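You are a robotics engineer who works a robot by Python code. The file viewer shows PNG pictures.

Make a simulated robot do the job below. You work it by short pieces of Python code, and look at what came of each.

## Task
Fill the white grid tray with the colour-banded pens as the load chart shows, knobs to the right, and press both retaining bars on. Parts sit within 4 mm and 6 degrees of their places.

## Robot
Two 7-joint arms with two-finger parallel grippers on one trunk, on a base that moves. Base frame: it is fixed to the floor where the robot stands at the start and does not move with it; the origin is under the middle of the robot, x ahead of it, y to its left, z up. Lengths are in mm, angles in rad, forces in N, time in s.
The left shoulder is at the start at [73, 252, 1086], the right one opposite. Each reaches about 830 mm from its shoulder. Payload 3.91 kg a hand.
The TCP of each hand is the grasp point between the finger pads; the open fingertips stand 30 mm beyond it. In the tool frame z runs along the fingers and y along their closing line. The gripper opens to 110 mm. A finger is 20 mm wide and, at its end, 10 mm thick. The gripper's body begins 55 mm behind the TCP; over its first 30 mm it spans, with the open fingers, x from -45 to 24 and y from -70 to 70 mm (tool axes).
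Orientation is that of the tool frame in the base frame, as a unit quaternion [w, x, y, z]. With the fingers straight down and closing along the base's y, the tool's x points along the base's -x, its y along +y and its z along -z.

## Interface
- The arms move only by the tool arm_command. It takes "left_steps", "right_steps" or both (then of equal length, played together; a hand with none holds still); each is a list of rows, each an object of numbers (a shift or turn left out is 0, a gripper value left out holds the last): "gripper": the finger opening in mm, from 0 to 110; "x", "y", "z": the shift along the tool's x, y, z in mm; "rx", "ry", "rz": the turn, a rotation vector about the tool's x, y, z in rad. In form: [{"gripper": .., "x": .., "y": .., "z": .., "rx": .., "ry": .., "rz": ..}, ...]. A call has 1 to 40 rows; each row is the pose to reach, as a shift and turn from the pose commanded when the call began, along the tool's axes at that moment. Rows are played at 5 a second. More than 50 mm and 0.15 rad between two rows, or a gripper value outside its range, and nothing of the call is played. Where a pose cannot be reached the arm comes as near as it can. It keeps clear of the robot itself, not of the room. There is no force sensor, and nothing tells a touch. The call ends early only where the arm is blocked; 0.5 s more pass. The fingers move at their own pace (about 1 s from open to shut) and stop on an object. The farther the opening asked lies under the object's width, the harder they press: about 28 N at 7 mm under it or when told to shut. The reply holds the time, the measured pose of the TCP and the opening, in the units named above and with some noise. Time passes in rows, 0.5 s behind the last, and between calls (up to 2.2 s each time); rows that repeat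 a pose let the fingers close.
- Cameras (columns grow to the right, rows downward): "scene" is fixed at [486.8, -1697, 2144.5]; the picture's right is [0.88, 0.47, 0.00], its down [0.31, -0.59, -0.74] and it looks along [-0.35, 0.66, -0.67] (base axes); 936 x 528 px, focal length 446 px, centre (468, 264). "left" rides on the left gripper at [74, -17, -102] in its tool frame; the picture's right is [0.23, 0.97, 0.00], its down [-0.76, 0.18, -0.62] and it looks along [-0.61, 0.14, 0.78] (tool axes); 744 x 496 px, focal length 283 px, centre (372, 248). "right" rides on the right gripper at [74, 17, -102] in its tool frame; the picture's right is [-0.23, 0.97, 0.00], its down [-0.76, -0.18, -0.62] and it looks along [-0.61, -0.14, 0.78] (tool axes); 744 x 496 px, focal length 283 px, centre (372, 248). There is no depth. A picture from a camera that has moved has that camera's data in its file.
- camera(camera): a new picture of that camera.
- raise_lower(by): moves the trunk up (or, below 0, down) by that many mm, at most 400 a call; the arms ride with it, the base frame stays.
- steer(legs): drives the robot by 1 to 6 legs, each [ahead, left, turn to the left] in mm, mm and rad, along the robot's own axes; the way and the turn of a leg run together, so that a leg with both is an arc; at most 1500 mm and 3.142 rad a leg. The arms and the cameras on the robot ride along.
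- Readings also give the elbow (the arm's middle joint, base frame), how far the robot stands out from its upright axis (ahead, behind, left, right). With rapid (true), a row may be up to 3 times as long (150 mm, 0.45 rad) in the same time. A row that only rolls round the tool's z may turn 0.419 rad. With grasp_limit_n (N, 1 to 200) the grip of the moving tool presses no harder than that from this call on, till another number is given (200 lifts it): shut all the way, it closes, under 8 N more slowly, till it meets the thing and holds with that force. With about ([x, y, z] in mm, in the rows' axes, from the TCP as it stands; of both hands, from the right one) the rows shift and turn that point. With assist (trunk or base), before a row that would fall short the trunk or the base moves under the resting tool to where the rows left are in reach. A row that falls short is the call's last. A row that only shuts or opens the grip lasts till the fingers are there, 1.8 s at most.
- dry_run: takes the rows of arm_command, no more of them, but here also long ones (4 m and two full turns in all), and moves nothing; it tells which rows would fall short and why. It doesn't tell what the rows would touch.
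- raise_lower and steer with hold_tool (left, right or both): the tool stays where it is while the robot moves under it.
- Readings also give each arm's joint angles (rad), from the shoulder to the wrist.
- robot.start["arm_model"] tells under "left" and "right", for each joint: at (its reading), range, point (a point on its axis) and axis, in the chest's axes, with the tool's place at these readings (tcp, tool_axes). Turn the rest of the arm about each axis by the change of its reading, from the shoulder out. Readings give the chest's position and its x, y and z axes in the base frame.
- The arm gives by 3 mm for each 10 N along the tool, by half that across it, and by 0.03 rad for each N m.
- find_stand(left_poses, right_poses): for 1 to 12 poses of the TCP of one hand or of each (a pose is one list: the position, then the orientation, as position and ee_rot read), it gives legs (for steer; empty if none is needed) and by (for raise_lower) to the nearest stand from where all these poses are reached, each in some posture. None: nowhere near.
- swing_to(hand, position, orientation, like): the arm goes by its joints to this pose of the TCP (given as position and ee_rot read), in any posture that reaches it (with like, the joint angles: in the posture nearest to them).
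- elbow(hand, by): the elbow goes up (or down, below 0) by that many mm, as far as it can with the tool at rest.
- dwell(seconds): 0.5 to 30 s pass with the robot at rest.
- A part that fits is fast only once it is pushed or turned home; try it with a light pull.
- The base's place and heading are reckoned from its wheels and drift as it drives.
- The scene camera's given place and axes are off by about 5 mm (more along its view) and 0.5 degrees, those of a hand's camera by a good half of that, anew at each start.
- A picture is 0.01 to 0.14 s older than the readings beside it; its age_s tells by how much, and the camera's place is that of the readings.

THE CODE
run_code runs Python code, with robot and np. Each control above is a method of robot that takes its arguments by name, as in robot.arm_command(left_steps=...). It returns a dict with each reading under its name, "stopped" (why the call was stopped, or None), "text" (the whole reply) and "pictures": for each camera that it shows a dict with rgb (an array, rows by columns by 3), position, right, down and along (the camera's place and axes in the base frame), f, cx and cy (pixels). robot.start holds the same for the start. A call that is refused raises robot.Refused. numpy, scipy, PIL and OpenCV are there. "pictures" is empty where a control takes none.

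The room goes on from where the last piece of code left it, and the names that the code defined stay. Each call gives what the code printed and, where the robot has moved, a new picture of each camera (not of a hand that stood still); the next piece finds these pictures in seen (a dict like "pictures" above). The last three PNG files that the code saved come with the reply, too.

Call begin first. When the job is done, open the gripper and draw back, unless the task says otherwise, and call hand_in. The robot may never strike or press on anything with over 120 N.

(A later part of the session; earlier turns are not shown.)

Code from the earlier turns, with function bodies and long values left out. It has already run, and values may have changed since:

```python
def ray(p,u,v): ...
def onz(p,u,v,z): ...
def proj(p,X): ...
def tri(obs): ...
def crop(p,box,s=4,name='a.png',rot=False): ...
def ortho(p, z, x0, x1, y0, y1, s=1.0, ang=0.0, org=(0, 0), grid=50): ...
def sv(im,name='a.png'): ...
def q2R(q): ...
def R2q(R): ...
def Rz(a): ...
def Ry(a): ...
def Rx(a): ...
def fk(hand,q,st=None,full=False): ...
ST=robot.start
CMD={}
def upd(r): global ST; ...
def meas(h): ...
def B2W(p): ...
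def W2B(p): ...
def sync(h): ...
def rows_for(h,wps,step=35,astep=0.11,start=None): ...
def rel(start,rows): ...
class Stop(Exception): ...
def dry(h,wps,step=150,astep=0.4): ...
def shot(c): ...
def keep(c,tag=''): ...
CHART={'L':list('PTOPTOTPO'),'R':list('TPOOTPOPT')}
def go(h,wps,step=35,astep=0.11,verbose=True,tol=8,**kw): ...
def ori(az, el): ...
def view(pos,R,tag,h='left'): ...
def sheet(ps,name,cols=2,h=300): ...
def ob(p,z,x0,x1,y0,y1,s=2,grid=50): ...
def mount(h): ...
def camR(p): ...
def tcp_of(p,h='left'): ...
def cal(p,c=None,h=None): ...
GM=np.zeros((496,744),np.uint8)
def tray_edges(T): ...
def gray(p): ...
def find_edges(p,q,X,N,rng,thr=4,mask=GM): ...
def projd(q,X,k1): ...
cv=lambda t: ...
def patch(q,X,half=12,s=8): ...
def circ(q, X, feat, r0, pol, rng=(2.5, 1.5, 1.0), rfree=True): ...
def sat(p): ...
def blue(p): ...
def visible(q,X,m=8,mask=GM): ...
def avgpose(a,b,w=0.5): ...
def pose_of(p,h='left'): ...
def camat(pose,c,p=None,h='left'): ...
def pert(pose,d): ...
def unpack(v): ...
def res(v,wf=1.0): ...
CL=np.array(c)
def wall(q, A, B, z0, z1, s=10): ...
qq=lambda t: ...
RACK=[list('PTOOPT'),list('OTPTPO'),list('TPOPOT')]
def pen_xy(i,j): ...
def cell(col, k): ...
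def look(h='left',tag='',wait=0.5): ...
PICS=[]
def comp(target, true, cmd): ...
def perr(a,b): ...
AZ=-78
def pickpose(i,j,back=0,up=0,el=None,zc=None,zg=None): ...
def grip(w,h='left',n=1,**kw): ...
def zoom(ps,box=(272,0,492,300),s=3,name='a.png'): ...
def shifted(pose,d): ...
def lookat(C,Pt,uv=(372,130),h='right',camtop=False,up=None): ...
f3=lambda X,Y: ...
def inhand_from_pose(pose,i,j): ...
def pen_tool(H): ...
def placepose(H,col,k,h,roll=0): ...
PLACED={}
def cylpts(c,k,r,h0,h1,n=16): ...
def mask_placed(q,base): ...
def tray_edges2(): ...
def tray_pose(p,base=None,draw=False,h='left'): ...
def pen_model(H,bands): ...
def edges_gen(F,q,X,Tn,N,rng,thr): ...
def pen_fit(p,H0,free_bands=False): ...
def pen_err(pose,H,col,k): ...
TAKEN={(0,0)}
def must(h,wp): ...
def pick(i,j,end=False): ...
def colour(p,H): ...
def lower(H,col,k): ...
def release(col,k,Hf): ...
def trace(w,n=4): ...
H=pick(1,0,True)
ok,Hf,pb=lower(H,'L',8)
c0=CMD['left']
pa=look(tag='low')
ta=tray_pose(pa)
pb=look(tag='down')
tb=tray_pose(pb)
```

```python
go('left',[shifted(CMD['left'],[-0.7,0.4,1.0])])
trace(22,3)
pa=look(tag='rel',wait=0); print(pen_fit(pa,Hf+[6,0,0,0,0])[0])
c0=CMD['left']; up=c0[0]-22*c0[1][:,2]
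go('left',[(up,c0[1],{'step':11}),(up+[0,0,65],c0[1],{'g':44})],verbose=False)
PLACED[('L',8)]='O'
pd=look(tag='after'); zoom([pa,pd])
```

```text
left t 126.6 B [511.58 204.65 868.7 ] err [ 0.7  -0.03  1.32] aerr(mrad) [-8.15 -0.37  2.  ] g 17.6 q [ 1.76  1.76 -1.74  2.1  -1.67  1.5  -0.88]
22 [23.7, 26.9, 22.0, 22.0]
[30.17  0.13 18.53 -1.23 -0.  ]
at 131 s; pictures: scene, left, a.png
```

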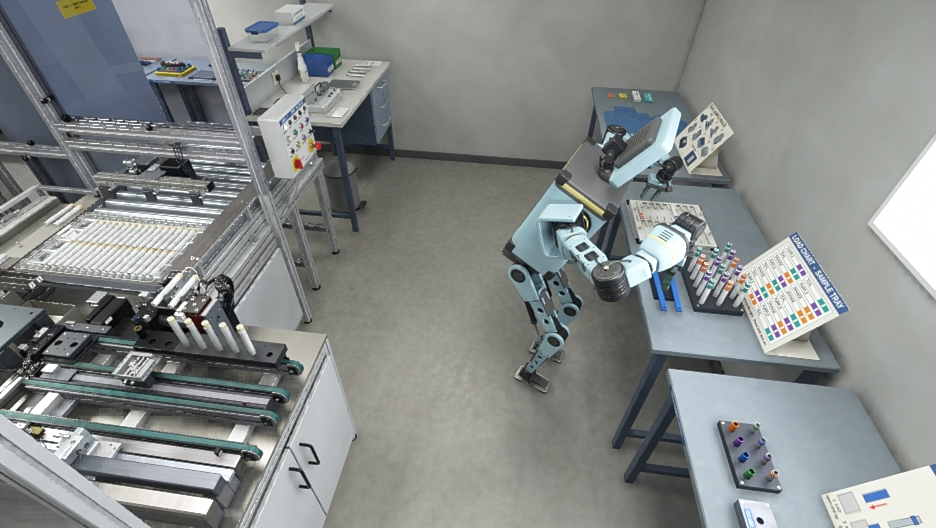

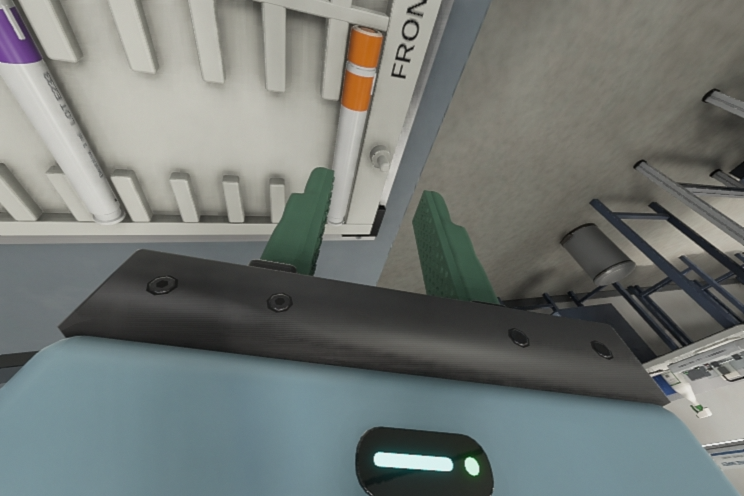

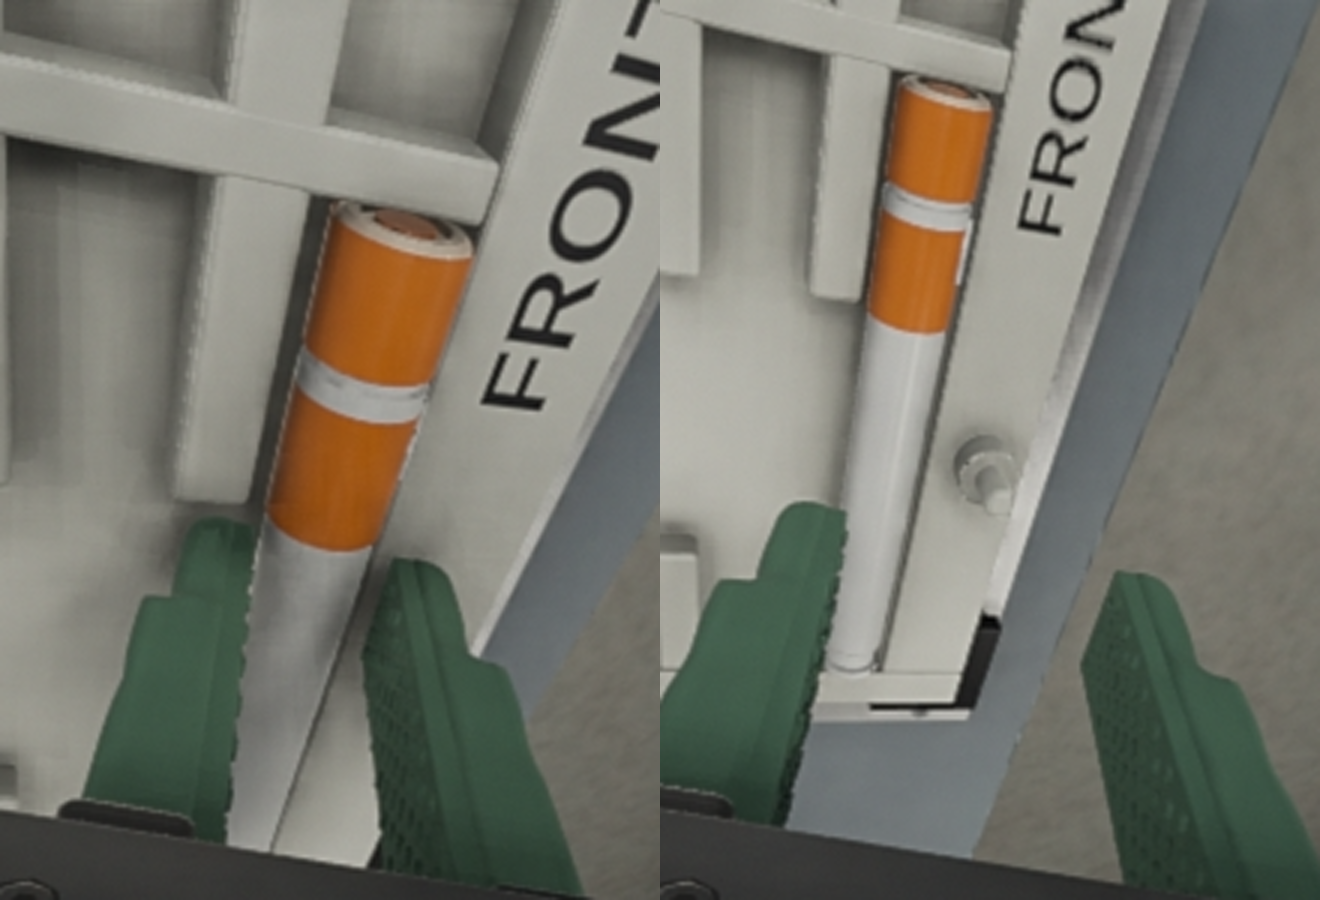

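```python
def pick(i,j,end=False):
    kw=dict(el=8,zc=25.3,zg=919.8) if end else dict(el=11,zc=24,zg=910)
    P_=lambda b=0,u=0: pickpose(i,j,b,u,**kw)
    wp=[(*P_(75,35),{'g':44}),P_(35)]
    must('left',wp+[P_(),P_(0,45)])
    go('left',wp,verbose=False)
    p=look(tag='pre',wait=0)
    go('left',[comp(P_(),p['pose'],CMD['left'])],step=15,verbose=False)
    for it in range(3):
        p=look(tag='at',wait=0); e=perr(p['pose'],P_())
        if it==2 or not(abs(e[0])>1.3 or abs(e[1])>1.0 or abs(e[2])>(1.2 if end else 3)): break
        go('left',[comp(P_(),p['pose'],CMD['left'])],verbose=False)
    w=grip(0,grasp_limit_n=20); p=look(tag='closed',wait=0)
    print('pick',i,j,RACK[i][j],'err',e,'w',w,'q',np.array(ST['left_joint angles']))
    if not 16.5<w<18.8: raise Stop('width')
    H=inhand_from_pose(p['pose'],i,j); c0=CMD['left']
    go('left',[(*shifted(c0,[0,0,10]),{'step':5}),(*shifted(c0,[0,0,45]),{'step':12}),shifted(c0,[-12,65,65])],verbose=False)
    TAKEN.add((i,j))
    if not 16.5<ST['left_gripper_width']<18.8: raise Stop('width after lift')
    return H
def lower(H,col,k):
    roll={0:-15,8:15}.get(k,0)
    wp=[placepose(H,col,k,95,roll),placepose(H,col,k,28,roll)]
    must('left',wp+[placepose(H,col,k,0,roll)])
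    go('left',wp,verbose=False)
    p=look(tag='hov'); Hf,_,n,r=pen_fit(p,H); tp=tray_pose(p); cl=colour(p,Hf)
    print(' hover',cl,'H',H[:3],Hf[:4],n,round(r,2),'tray',tp[1][:3],tp[2],'q',np.array(ST['left_joint angles']))
    if cl!=CHART[col][k]: raise Stop('colour')
    if n<30 or r>0.4 or np.abs(Hf-H)[[0,2,3]].max()>2.5 or np.abs(tp[1][:3]).max()>2.5: raise Stop('fit')
    d=(31.8-Hf[0])*np.cos(Hf[1])+10*np.sin(Hf[1]); ph_=np.radians(abs(roll))
    hrel=max(1.0,d-9+0.7) if roll==0 else d*np.cos(ph_)-9*np.sin(ph_)+0.2
    go('left',[comp(placepose(Hf,col,k,13,roll),tp[0],CMD['left'])],step=10,verbose=False)
    for it in range(4):
        pa=look(tag='low'); ta=tray_pose(pa); e=pen_err(ta[0],Hf,col,k)
        if np.abs(e[:2]).max()<1.5: break
        go('left',[comp(placepose(Hf,col,k,13,roll),ta[0],CMD['left'])],verbose=False)
    else: raise Stop('align')
    go('left',[comp(placepose(Hf,col,k,hrel,roll),ta[0],CMD['left'])],step=6,verbose=False)
    pb=look(tag='down'); tb=tray_pose(pb); e2=pen_err(tb[0],Hf,col,k); H2=pen_fit(pb,Hf)[0]
    print(' low',e[:3],'down',e2,'hrel',round(hrel,1),'slip',(H2-Hf)[:3],'n',tb[2])
    ok=np.abs(e2[:2]).max()<2.2 and e2[2]<hrel+2 and abs(H2[1]-Hf[1])<0.015 and abs(H2[0]-Hf[0])<1
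    return ok,Hf,pb
OPEN=24.5
def release(col,k,Hf):
    w=grip(OPEN); p=look(tag='rel'); c0=CMD['left']; print(' open',w,p['g'])
    up=c0[0]-22*c0[1][:,2]
    go('left',[(up,c0[1],{'step':11}),(up+[0,0,65],c0[1],{'g':44})],verbose=False)
    PLACED[(col,k)]=CHART[col][k]
    return p,look(tag='after',wait=0)
def cycle(i,j,col,k):
    assert (i,j) not in TAKEN and (col,k) not in PLACED and RACK[i][j]==CHART[col][k]
    assert all((a,b) in TAKEN for a in range(3) for b in range(j))
    global H,Hf
    H=pick(i,j,k in (0,8)); ok,Hf,pb=lower(H,col,k)
    if not ok: zoom([pb],(172,0,672,300),3); raise Stop('not seated')
    return release(col,k,Hf)
zoom(cycle(2,0,'R',0))
```

```text
pick 2 0 T err [1.23 0.58 0.33 4.24 6.3  0.89] w 17.9 q [ 1.54  1.   -1.57  1.36  0.16  0.64 -2.07]
 hover T H [26.11  0.15 19.39] [26.72  0.14 19.04 -0.13] 44 0.17 tray [-0.16 -1.52  0.39] 47 q [ 2.28  1.05 -2.19  1.62 -1.77  1.15 -0.55]
 low [ 0.67  0.34 12.39] down [ 0.73 -0.26  3.96  0.07  0.2 ] hrel 4.1 slip [ 0.12 -0.    0.07] n 33
 open 24.8 24.8
at 149 s; pictures: scene, left, a.png
```

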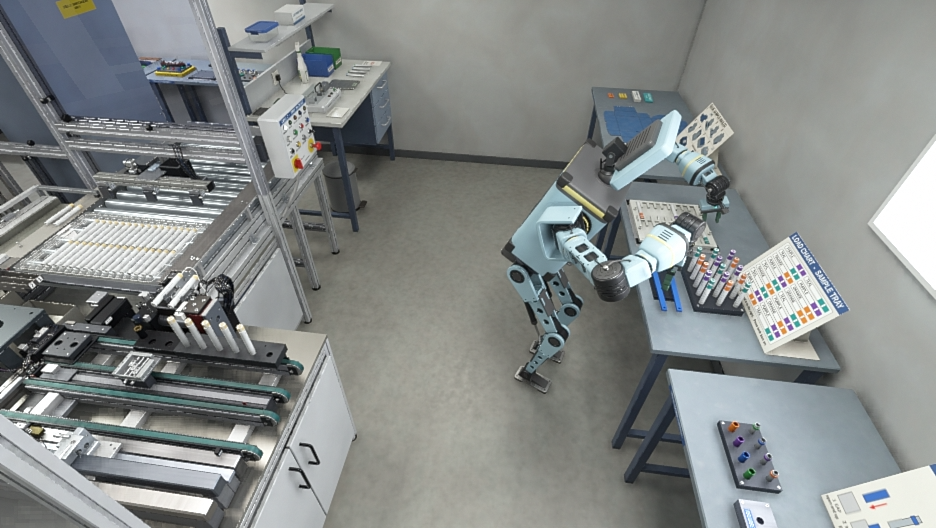

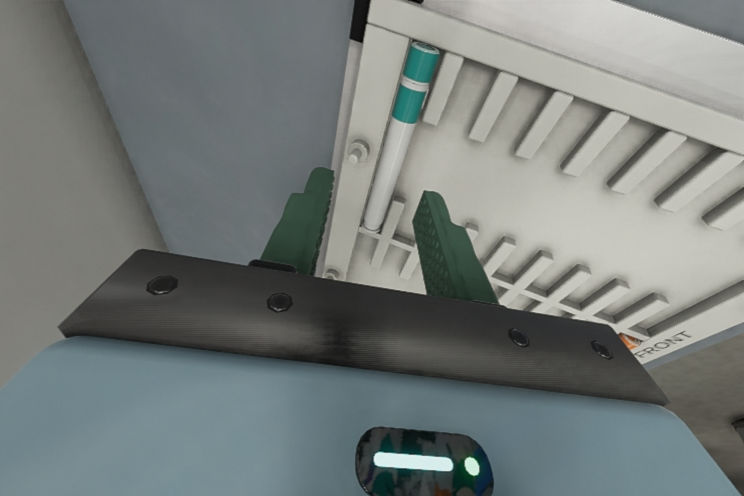

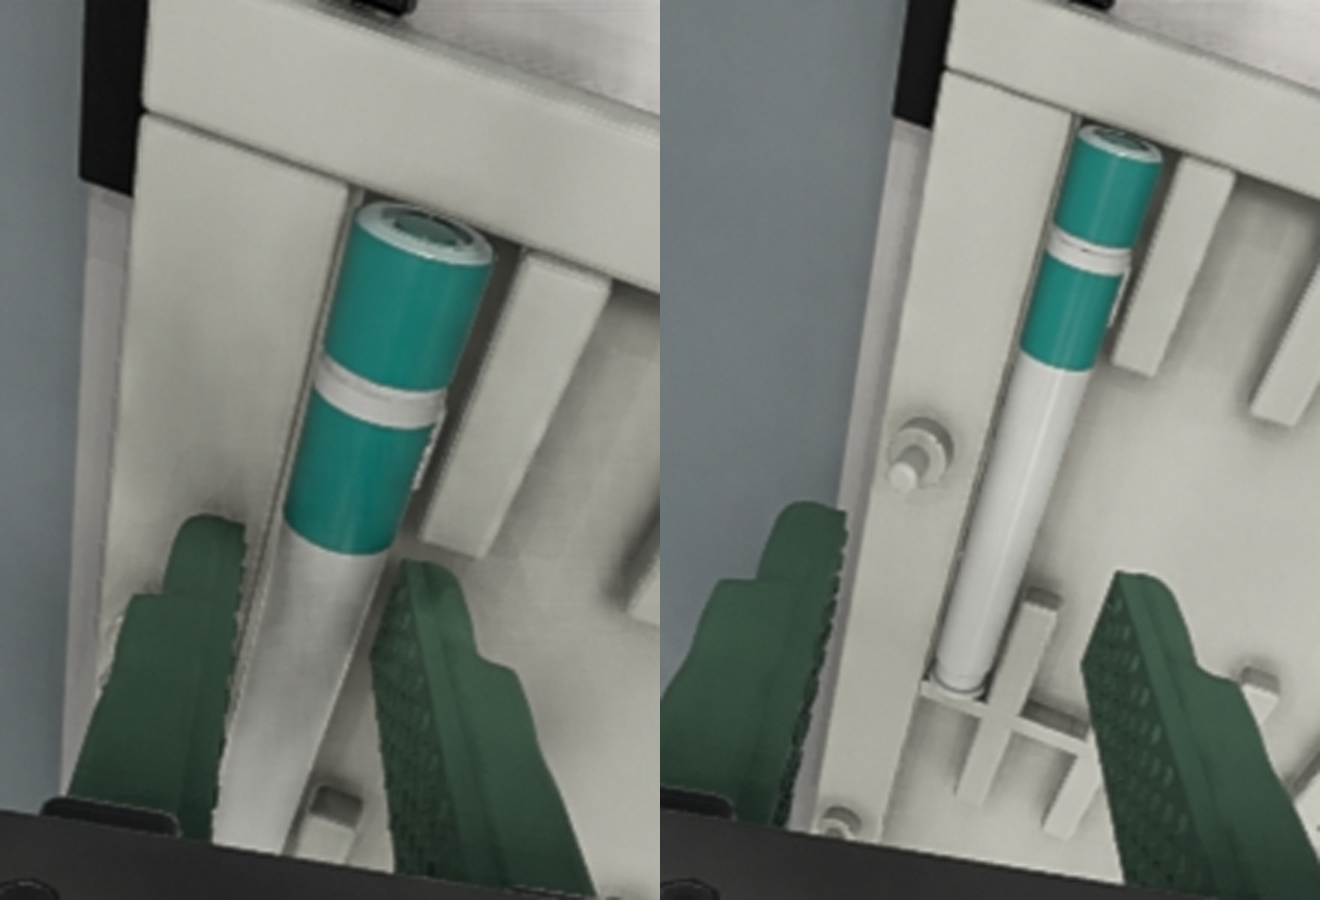

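```python
import inspect
_pp=pickpose
def pickpose(i,j,back=0,up=0,el=None,zc=None,zg=None):
    return _pp(i,j,back,up,el,None if zc is None else zc-0.5,zg)
a=cycle(0,1,'R',8); b=cycle(2,1,'L',0)
zoom([*a,*b],(282,0,472,260),2)
```

```text
pick 0 1 T err [-0.31 -0.12 -0.31 -2.03 -0.1   1.66] w 17.4 q [ 1.34  1.14 -1.41  1.93  0.39  0.24 -2.42]
 hover T H [24.56  0.14 20.71] [25.54  0.14 19.68 -0.04] 44 0.17 tray [-1.81 -1.16  0.03] 51 q [ 2.13  1.38 -2.    2.27 -1.55  1.53 -0.35]
 low [ 0.16 -1.2  13.8 ] down [-0.18  0.52  5.61  0.27 -0.31] hrel 5.2 slip [ 0.2  -0.    0.13] n 37
 open 25.2 24.8
pick 2 1 P err [ 0.02 -0.21 -0.49  3.85 -2.52 -1.08] w 17.8 q [ 1.51  0.93 -1.45  1.39  0.03  0.53 -1.97]
 hover P H [25.49  0.14 20.98] [25.38  0.14 19.95 -0.11] 44 0.09 tray [-1.19 -0.13  0.07] 52 q [ 2.16  1.37 -2.02  1.51 -1.79  1.13 -0.96]
 low [ 1.01  0.64 12.04] down [ 1.21  0.32  5.4  -0.06  0.17] hrel 5.3 slip [-0.05 -0.    0.01] n 40
 open 24.7 24.7
at 185 s; pictures: scene, left, a.png
```

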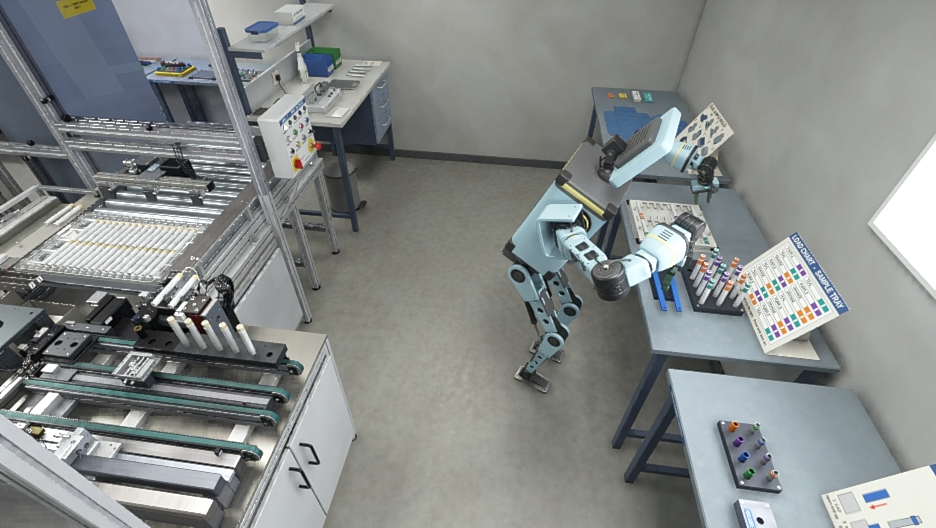

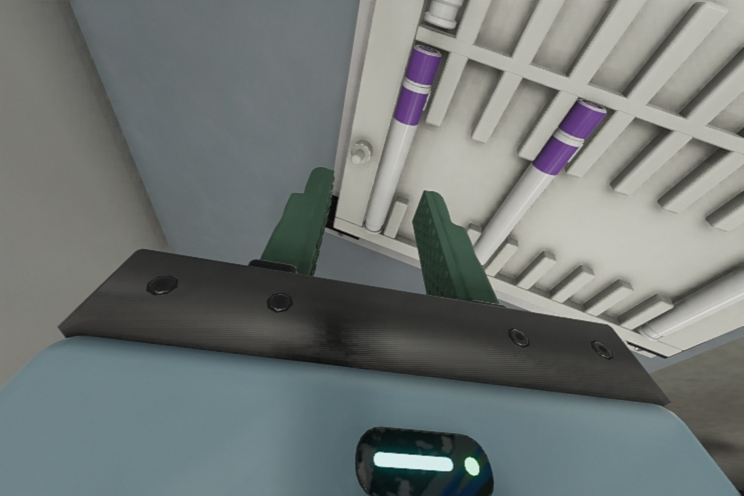

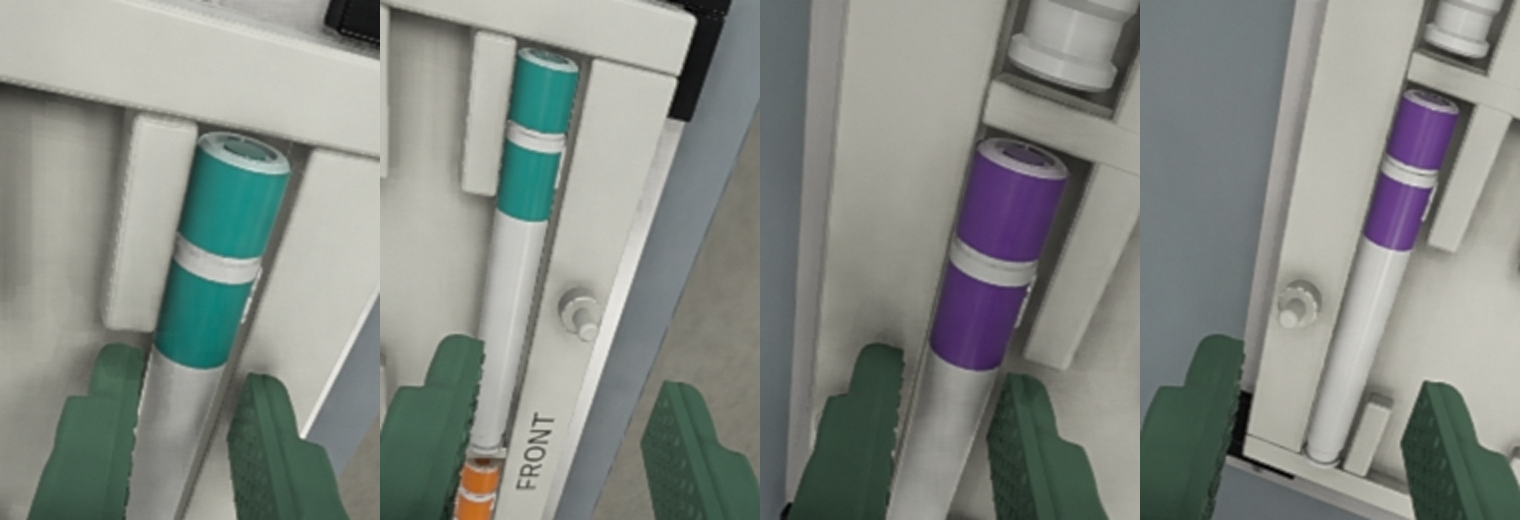

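```python
def pickpose(i,j,back=0,up=0,el=None,zc=None,zg=None):
    global AZ
    AZ=(-90,-86,-78)[i]
    return _pp(i,j,back,up,el,None if zc is None else zc-0.5,zg)
a=cycle(1,1,'L',1); b=cycle(0,2,'L',2)
zoom([*a,*b],(282,0,472,260),2)
```

```text
pick 1 1 T err [-0.39  0.25  0.3  -2.16 -1.31  4.18] w 17.7 q [ 1.55  0.99 -1.58  1.54  0.04  0.55 -2.01]
 hover T H [23.68  0.19 11.01] [23.99  0.19 10.94 -0.  ] 44 0.07 tray [-1.18 -1.24 -0.56] 85 q [ 2.16  1.28 -2.08  1.38 -1.63  1.32 -1.09]
 low [-1.06  0.13 13.49] down [ 0.98 -0.51  1.79  0.22 -0.16] hrel 1.2 slip [ 0.14 -0.01  0.21] n 53
 open 24.4 24.4
pick 0 2 O err [-0.55  0.74  0.86 -2.63  1.73  1.51] w 17.5 q [ 1.51  0.96 -1.57  1.73 -0.01  0.4  -2.01]
 hover O H [23.6   0.19 11.51] [23.52  0.19 10.97 -0.01] 44 0.17 tray [-0.72 -0.76  0.06] 81 q [ 2.14  1.4  -2.    1.56 -1.71  1.38 -1.01]
 low [ 1.01  0.1  11.75] down [-0.53  0.54  0.18  0.27 -0.29] hrel 1.7 slip [ 0.11 -0.    0.06] n 58
 open 24.6 24.6
at 220 s; pictures: scene, left, a.png
```

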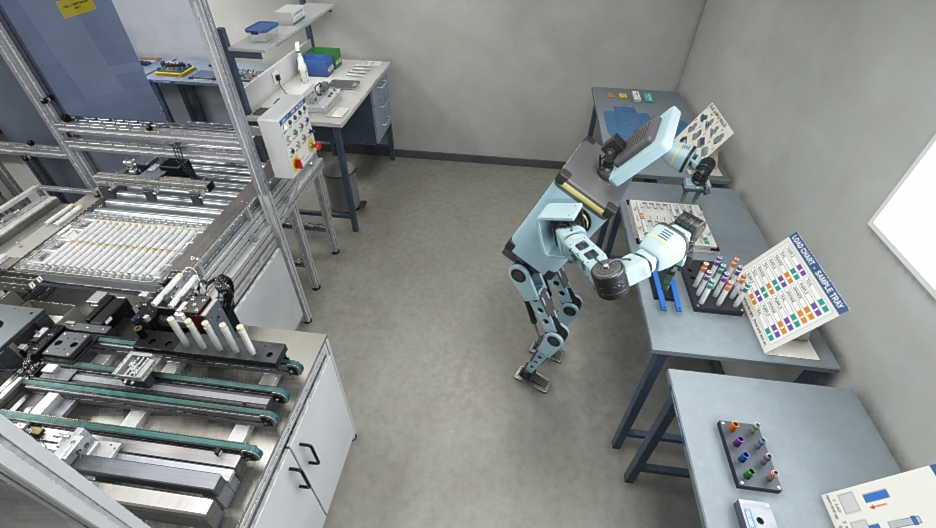

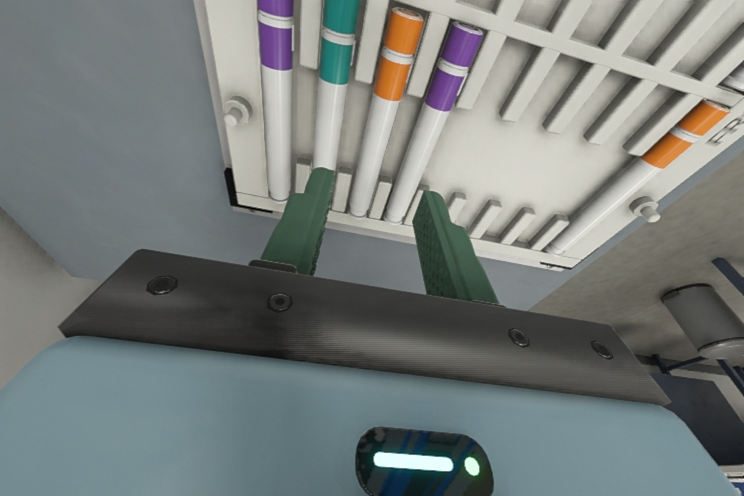

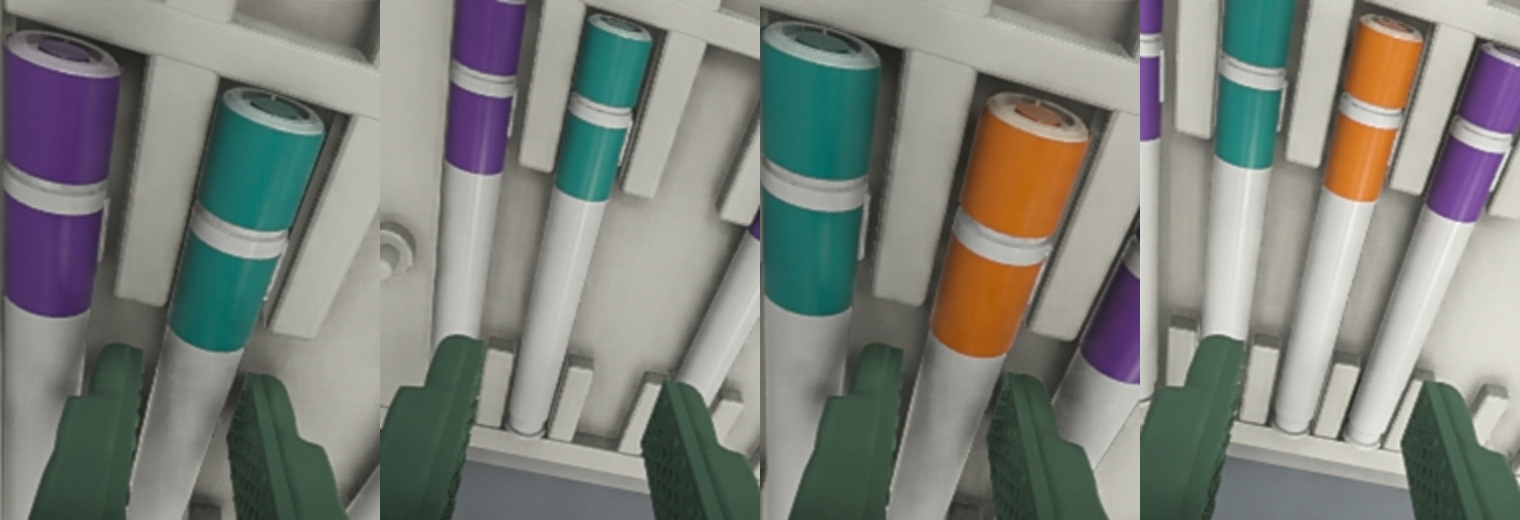

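```python
out=[]
for job in [(1,2,'L',7),(2,2,'L',5),(0,3,'R',2)]:
    out.append(cycle(*job)[1])
zoom(out,(252,0,502,260),2)
```

```text
pick 1 2 P err [ 1.06  0.22 -1.37  0.27 -6.76 -4.91] w 17.8 q [ 1.47  0.87 -1.46  1.49 -0.13  0.49 -1.89]
 hover P H [23.8   0.19  9.35] [24.75  0.19  9.48 -0.09] 44 0.05 tray [-0.87 -0.36  0.78] 49 q [ 1.99  1.87 -1.83  2.2  -1.88  1.47 -0.83]
 low [-0.02 -1.02 14.06] down [ 0.16 -0.81  1.1   0.17 -0.19] hrel 1.0 slip [ 0.22 -0.    0.14] n 39
 open 24.7 24.7
pick 2 2 O err [ 0.89  0.57  0.22 -0.31  4.6  -0.38] w 17.9 q [ 1.49  0.82 -1.38  1.35 -0.21  0.45 -1.76]
 hover O H [23.87  0.19 10.89] [25.    0.19 10.43 -0.19] 44 0.19 tray [-1.39 -0.44  0.43] 41 q [ 2.1   1.7  -1.88  1.99 -1.82  1.49 -0.88]
 low [ 0.41  0.08 12.62] down [ 0.2   0.22  1.31 -0.25 -0.1 ] hrel 1.0 slip [ 0.19  0.   -0.02] n 41
 open 24.5 24.5
pick 0 3 O err [-0.79 -0.67 -0.67  4.61 -1.95  0.26] w 17.3 q [ 1.52  0.86 -1.49  1.72 -0.26  0.31 -1.75]
 hover O H [22.99  0.2   9.92] [23.09  0.2   9.84 -0.18] 44 0.18 tray [-1.   -0.11 -0.73] 83 q [ 2.33  1.09 -2.2   1.7  -1.59  1.36 -0.62]
 low [-0.21 -0.84 13.64] down [ 0.58  0.65  1.8  -0.2  -0.08] hrel 2.2 slip [ 0.03  0.   -0.03] n 56
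 open 24.4 24.4
at 272 s; pictures: scene, left, a.png
```

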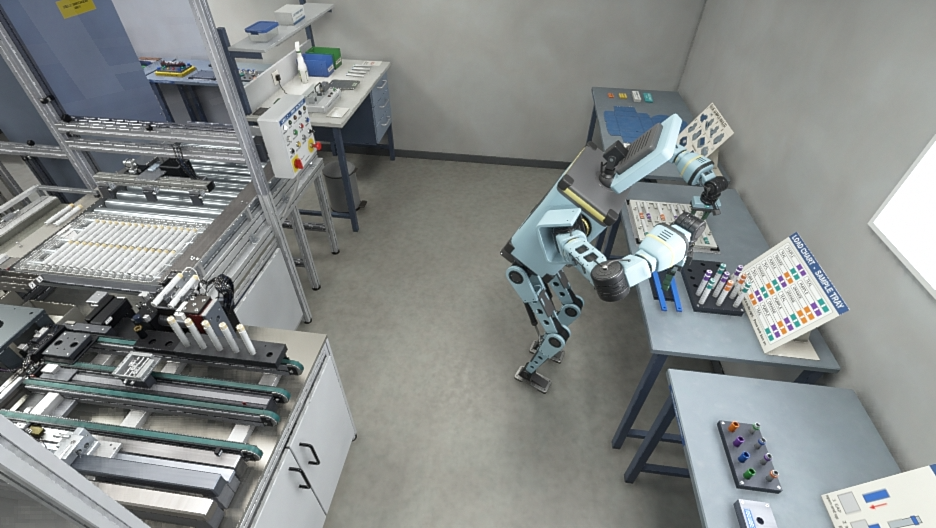

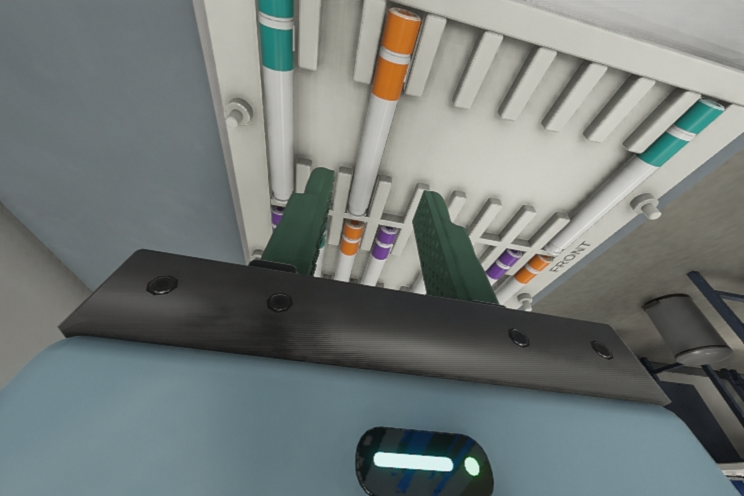

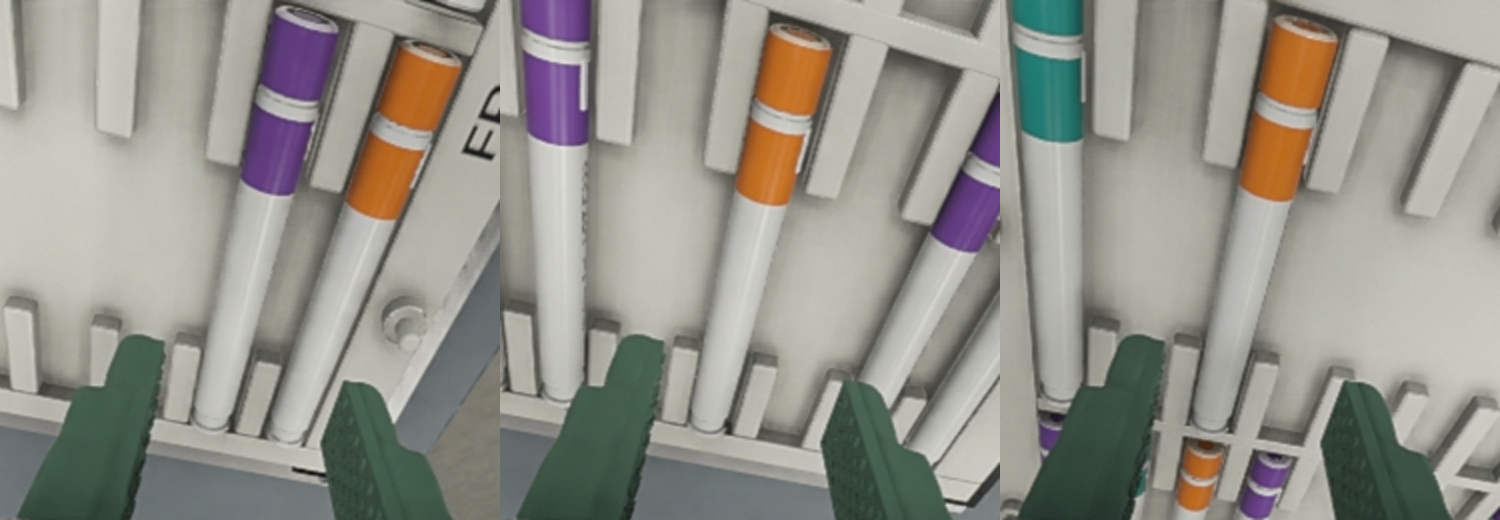

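```python
out=[]
for job in [(1,3,'L',4),(2,3,'R',1),(0,4,'R',5)]:
    out.append(cycle(*job)[1])
zoom(out,(252,0,502,260),2); print(ST['chest position'])
sheet([p for p in PICS if p['tag']=='closed'][-2:],'b.png',2,496)
```

```text
pick 1 3 T err [ 0.09 -0.21  1.76  5.37 -3.48 -3.85] w 17.6 q [ 1.51  0.79 -1.38  1.52 -0.39  0.4  -1.61]
 hover T H [23.18  0.2  12.23] [23.61  0.19 11.39  0.05] 44 0.11 tray [-1.39 -0.62 -0.6 ] 55 q [ 2.02  1.61 -1.76  1.87 -1.79  1.49 -0.91]
 low [-0.19  0.55 13.51] down [-0.6   0.83  0.71  0.21  0.3 ] hrel 1.6 slip [ 0.26 -0.01  0.24] n 38
 open 24.8 24.8
pick 2 3 P err [-0.7  -0.87  0.88 -2.87 -2.68 -3.6 ] w 17.7 q [ 1.47  0.7  -1.24  1.34 -0.54  0.4  -1.5 ]
 hover P H [23.13  0.19 11.82] [23.61  0.18 10.65 -0.03] 44 0.06 tray [-0.55 -0.49 -0.13] 71 q [ 2.25  1.03 -2.12  1.54 -1.56  1.36 -0.71]
 low [ 0.9  -0.08 13.63] down [ 0.44 -0.07  2.99  0.   -0.27] hrel 1.6 slip [ 0.19 -0.    0.11] n 42
 open 24.1 24.1
pick 0 4 P err [-0.15  0.38  0.38  3.48 -2.56 -0.33] w 17.5 q [ 1.51  0.74 -1.42  1.67 -0.55  0.27 -1.48]
 hover P H [23.77  0.2  10.74] [23.92  0.2  11.06 -0.1 ] 44 0.07 tray [-0.25 -1.22  0.3 ] 55 q [ 2.45  1.29 -2.24  2.13 -1.7   1.46 -0.38]
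 low [-0.03 -0.41 14.42] down [ 0.98 -0.35  1.2  -0.19  0.09] hrel 1.4 slip [ 0.01 -0.    0.03] n 45
 open 24.5 24.5
[206.1, -143.3, 1143.2]
at 324 s; pictures: scene, left, a.png, b.png
```

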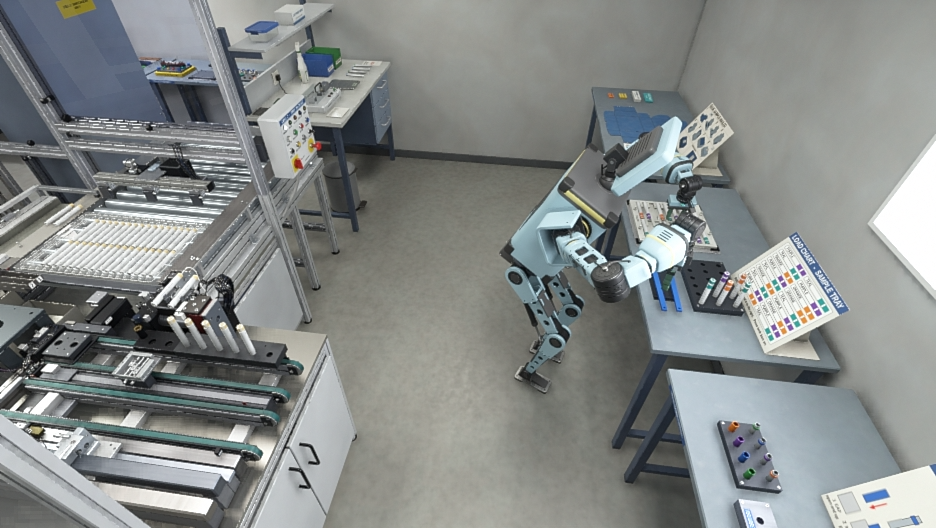

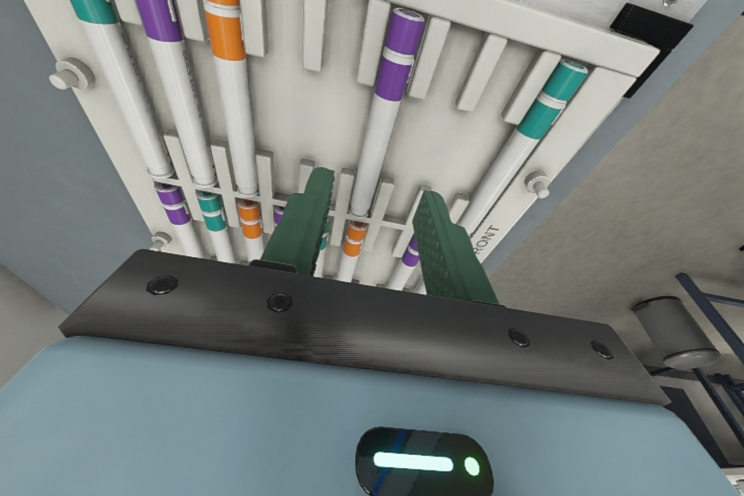

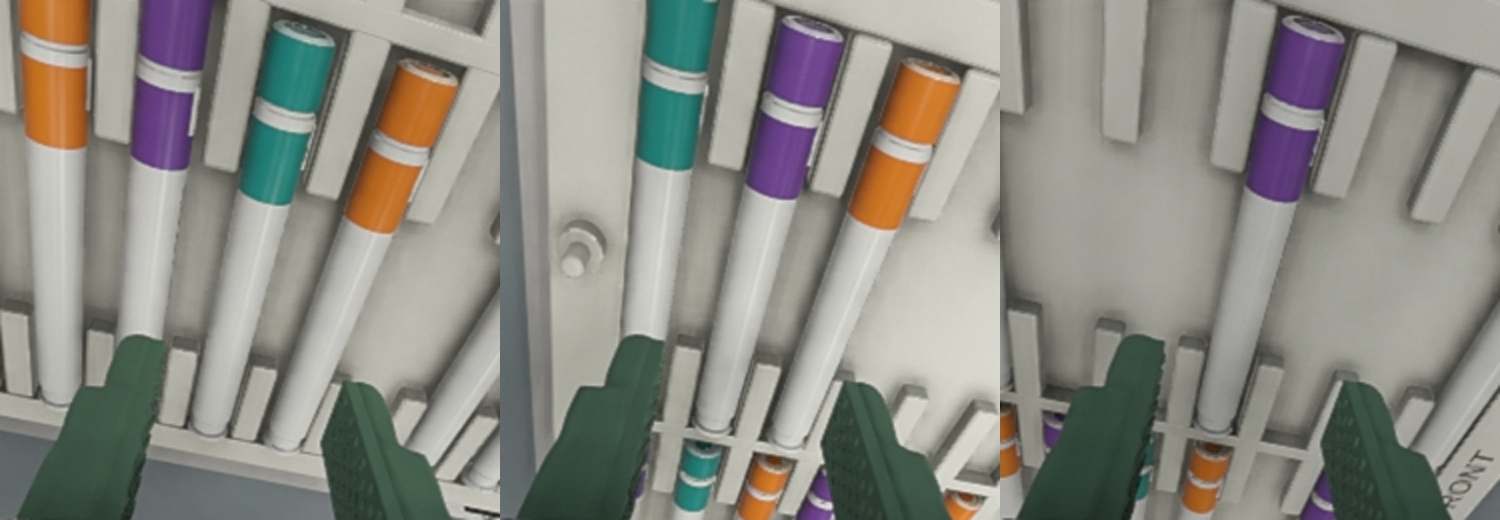

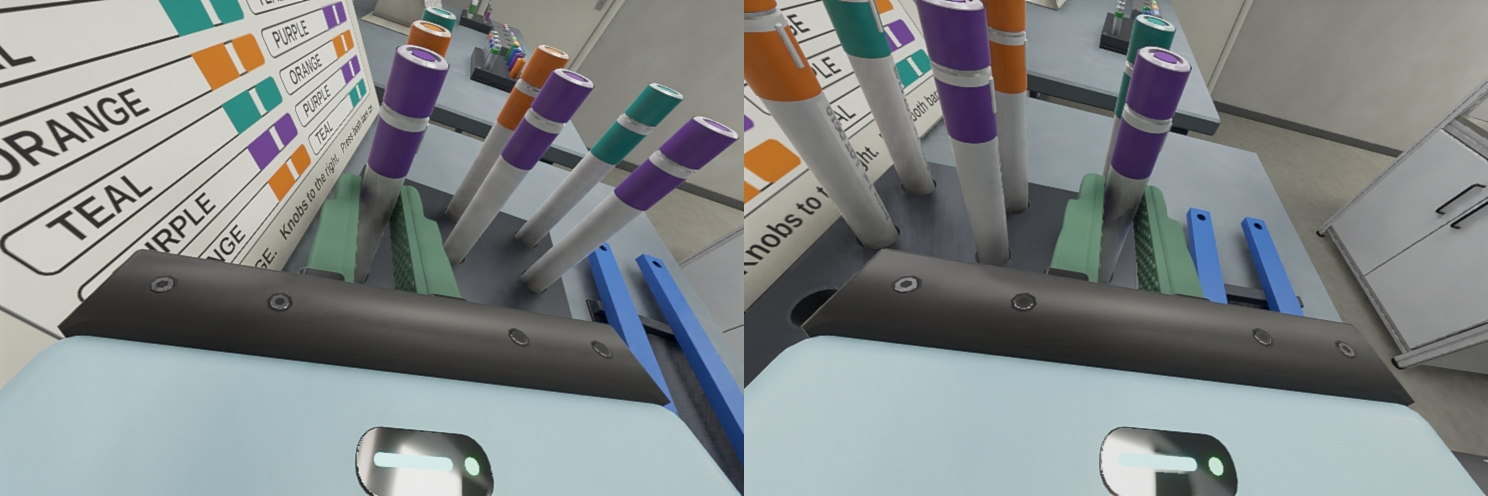

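```python
out=[]
for job in [(1,4,'R',7),(2,4,'R',3),(0,5,'L',6)]:
    out.append(cycle(*job)[1])
zoom(out,(252,0,502,260),2); print(ST['chest position'])
```

```text
pick 1 4 P err [-0.2   0.22  0.51  1.52 -0.66  5.22] w 17.8 q [ 1.51  0.68 -1.32  1.47 -0.61  0.36 -1.42]
 hover P H [23.66  0.19 11.17] [24.37  0.19 10.12 -0.09] 44 0.06 tray [-0.69 -1.59 -0.57] 42 q [ 2.48  1.41 -2.26  2.38 -1.76  1.53 -0.23]
 low [ 0.85 -0.67 13.11] down [-0.1   0.97  1.46 -0.21 -0.11] hrel 1.0 slip [ 0.12  0.   -0.01] n 38
 open 24.5 24.5
pick 2 4 O err [0.01 0.66 1.45 4.21 4.16 1.56] w 17.7 q [ 1.53  0.6  -1.27  1.29 -0.66  0.35 -1.37]
 hover O H [25.08  0.2  10.59] [24.7   0.2  10.3  -0.16] 44 0.11 tray [ 0.18 -0.72  0.38] 44 q [ 2.42  1.19 -2.19  1.87 -1.62  1.44 -0.55]
 low [ 0.75 -0.95 12.1 ] down [ 1.24 -0.56  1.05 -0.18  0.1 ] hrel 1.0 slip [0.01 0.   0.05] n 29
 open 24.5 24.5
pick 0 5 T err [-0.7  -0.47 -1.07  2.2  -0.1  -3.09] w 17.4 q [ 1.52  0.61 -1.37  1.6  -0.83  0.26 -1.2 ]
 hover T H [22.44  0.19 10.52] [23.56  0.19  9.63 -0.01] 44 0.12 tray [ 0.3  -1.28  0.23] 22 q [ 2.14  1.81 -1.85  2.13 -1.83  1.55 -0.86]
 low [ 0.58  0.98 13.02] down [-0.29  0.19  0.84  0.02 -0.23] hrel 1.7 slip [ 0.28 -0.    0.17] n 22
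 open 24.6 24.6
[207.9, -144.7, 1144.2]
at 381 s; pictures: scene, left, a.png
```

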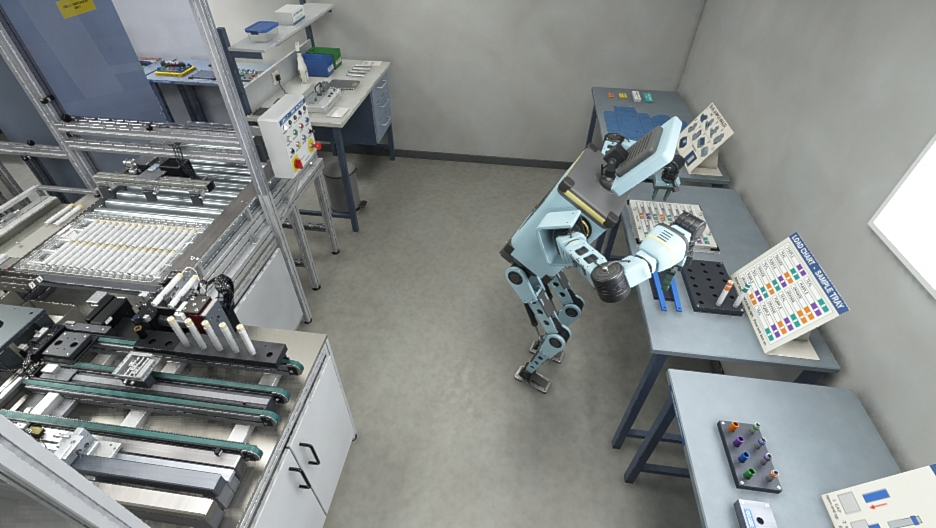

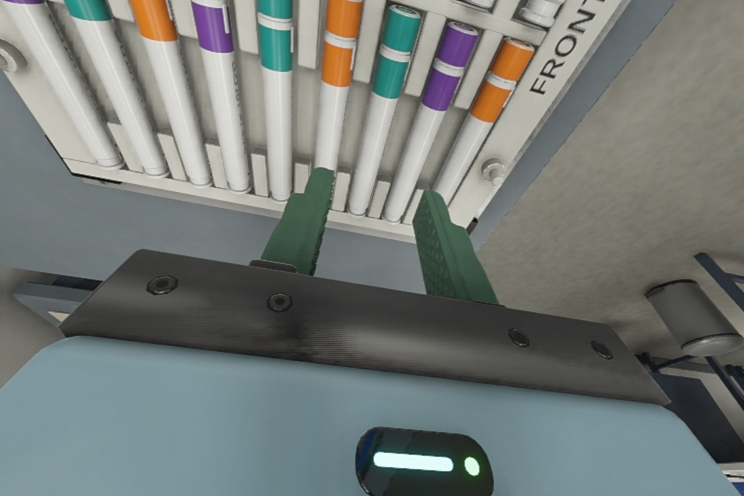

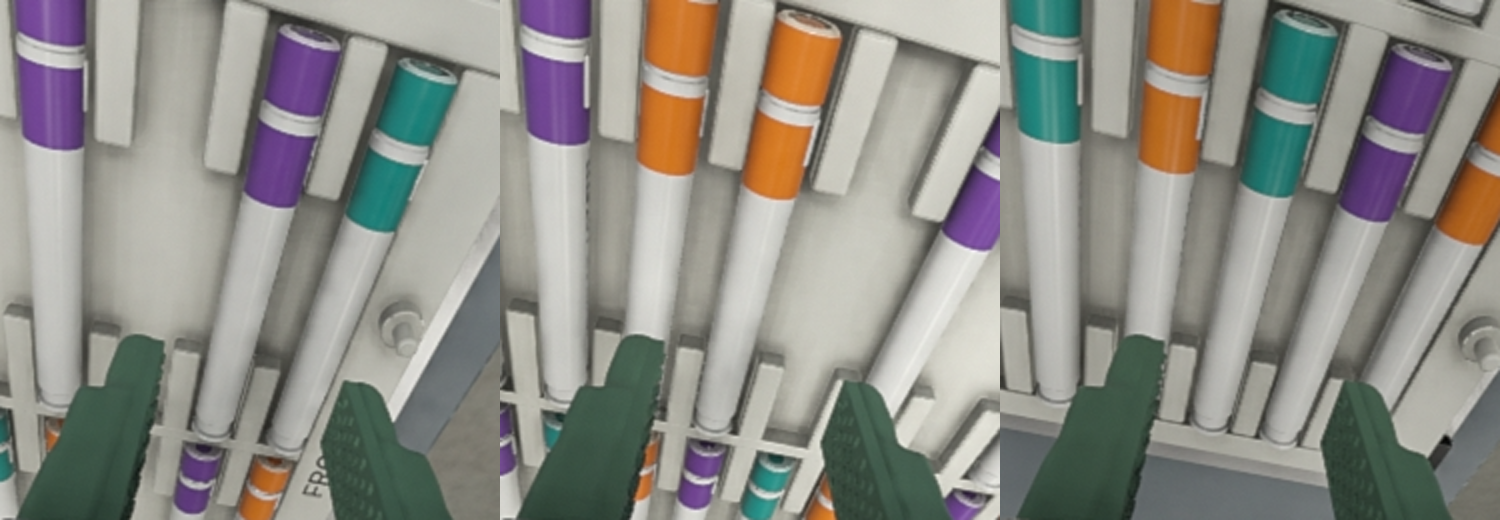

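```python
out=[]
for job in [(1,5,'R',6),(2,5,'R',4)]:
    out.append(cycle(*job)[1])
go('left',[(B2W([640,150,1040]),ori(-90,75),{'g':110})])
pf1=look(tag='full')
tp=tray_pose(pf1,GM); print(tp[1:])
q=camat(tp[0],CL,pf1)
sv(ob(q,845,440,850,-50,350,2.5),'a.png')
```

```text
pick 1 5 O err [ 0.4   0.33 -0.95 -2.81 -1.65  5.95] w 17.9 q [ 1.54  0.55 -1.33  1.38 -0.67  0.34 -1.36]
 hover O H [23.6   0.19  9.6 ] [23.95  0.19  9.5  -0.19] 44 0.18 tray [-0.99 -0.38 -0.01] 34 q [ 2.42  1.37 -2.16  2.26 -1.72  1.53 -0.32]
 low [ 0.58  0.21 12.09] down [-0.62  0.4   0.33 -0.08 -0.25] hrel 1.3 slip [0.09 0.   0.01] n 26
 open 24.5 24.5
pick 2 5 T err [ 0.42  0.68  0.95 -0.19  1.03  2.43] w 17.7 q [ 1.51  0.46 -1.18  1.19 -0.87  0.37 -1.24]
 hover T H [24.29  0.19 10.3 ] [25.36  0.18 10.26 -0.05] 44 0.12 tray [ 0.45 -0.89  0.46] 15 q [ 2.29  1.26 -2.06  1.99 -1.69  1.48 -0.47]
 low [-0.39  0.29 12.06] down [ 0.34  0.19  0.79  0.05 -0.03] hrel 1.0 slip [ 0.08 -0.    0.08] n 12
 open 24.8 24.8
left t 419.0 B [ 640.3   150.94 1039.1 ] err [ 0.3   0.94 -0.9 ] aerr(mrad) [-3.62 -0.7  -1.41] g 109.9 q [ 2.57  1.64 -1.8   1.82 -1.3   1.72 -0.96]
(array([-0.46,  0.54,  0.77,  1.03,  0.04,  1.74]), 47, np.float64(0.09931918250511952))
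at 419 s; pictures: scene, left, a.png
```

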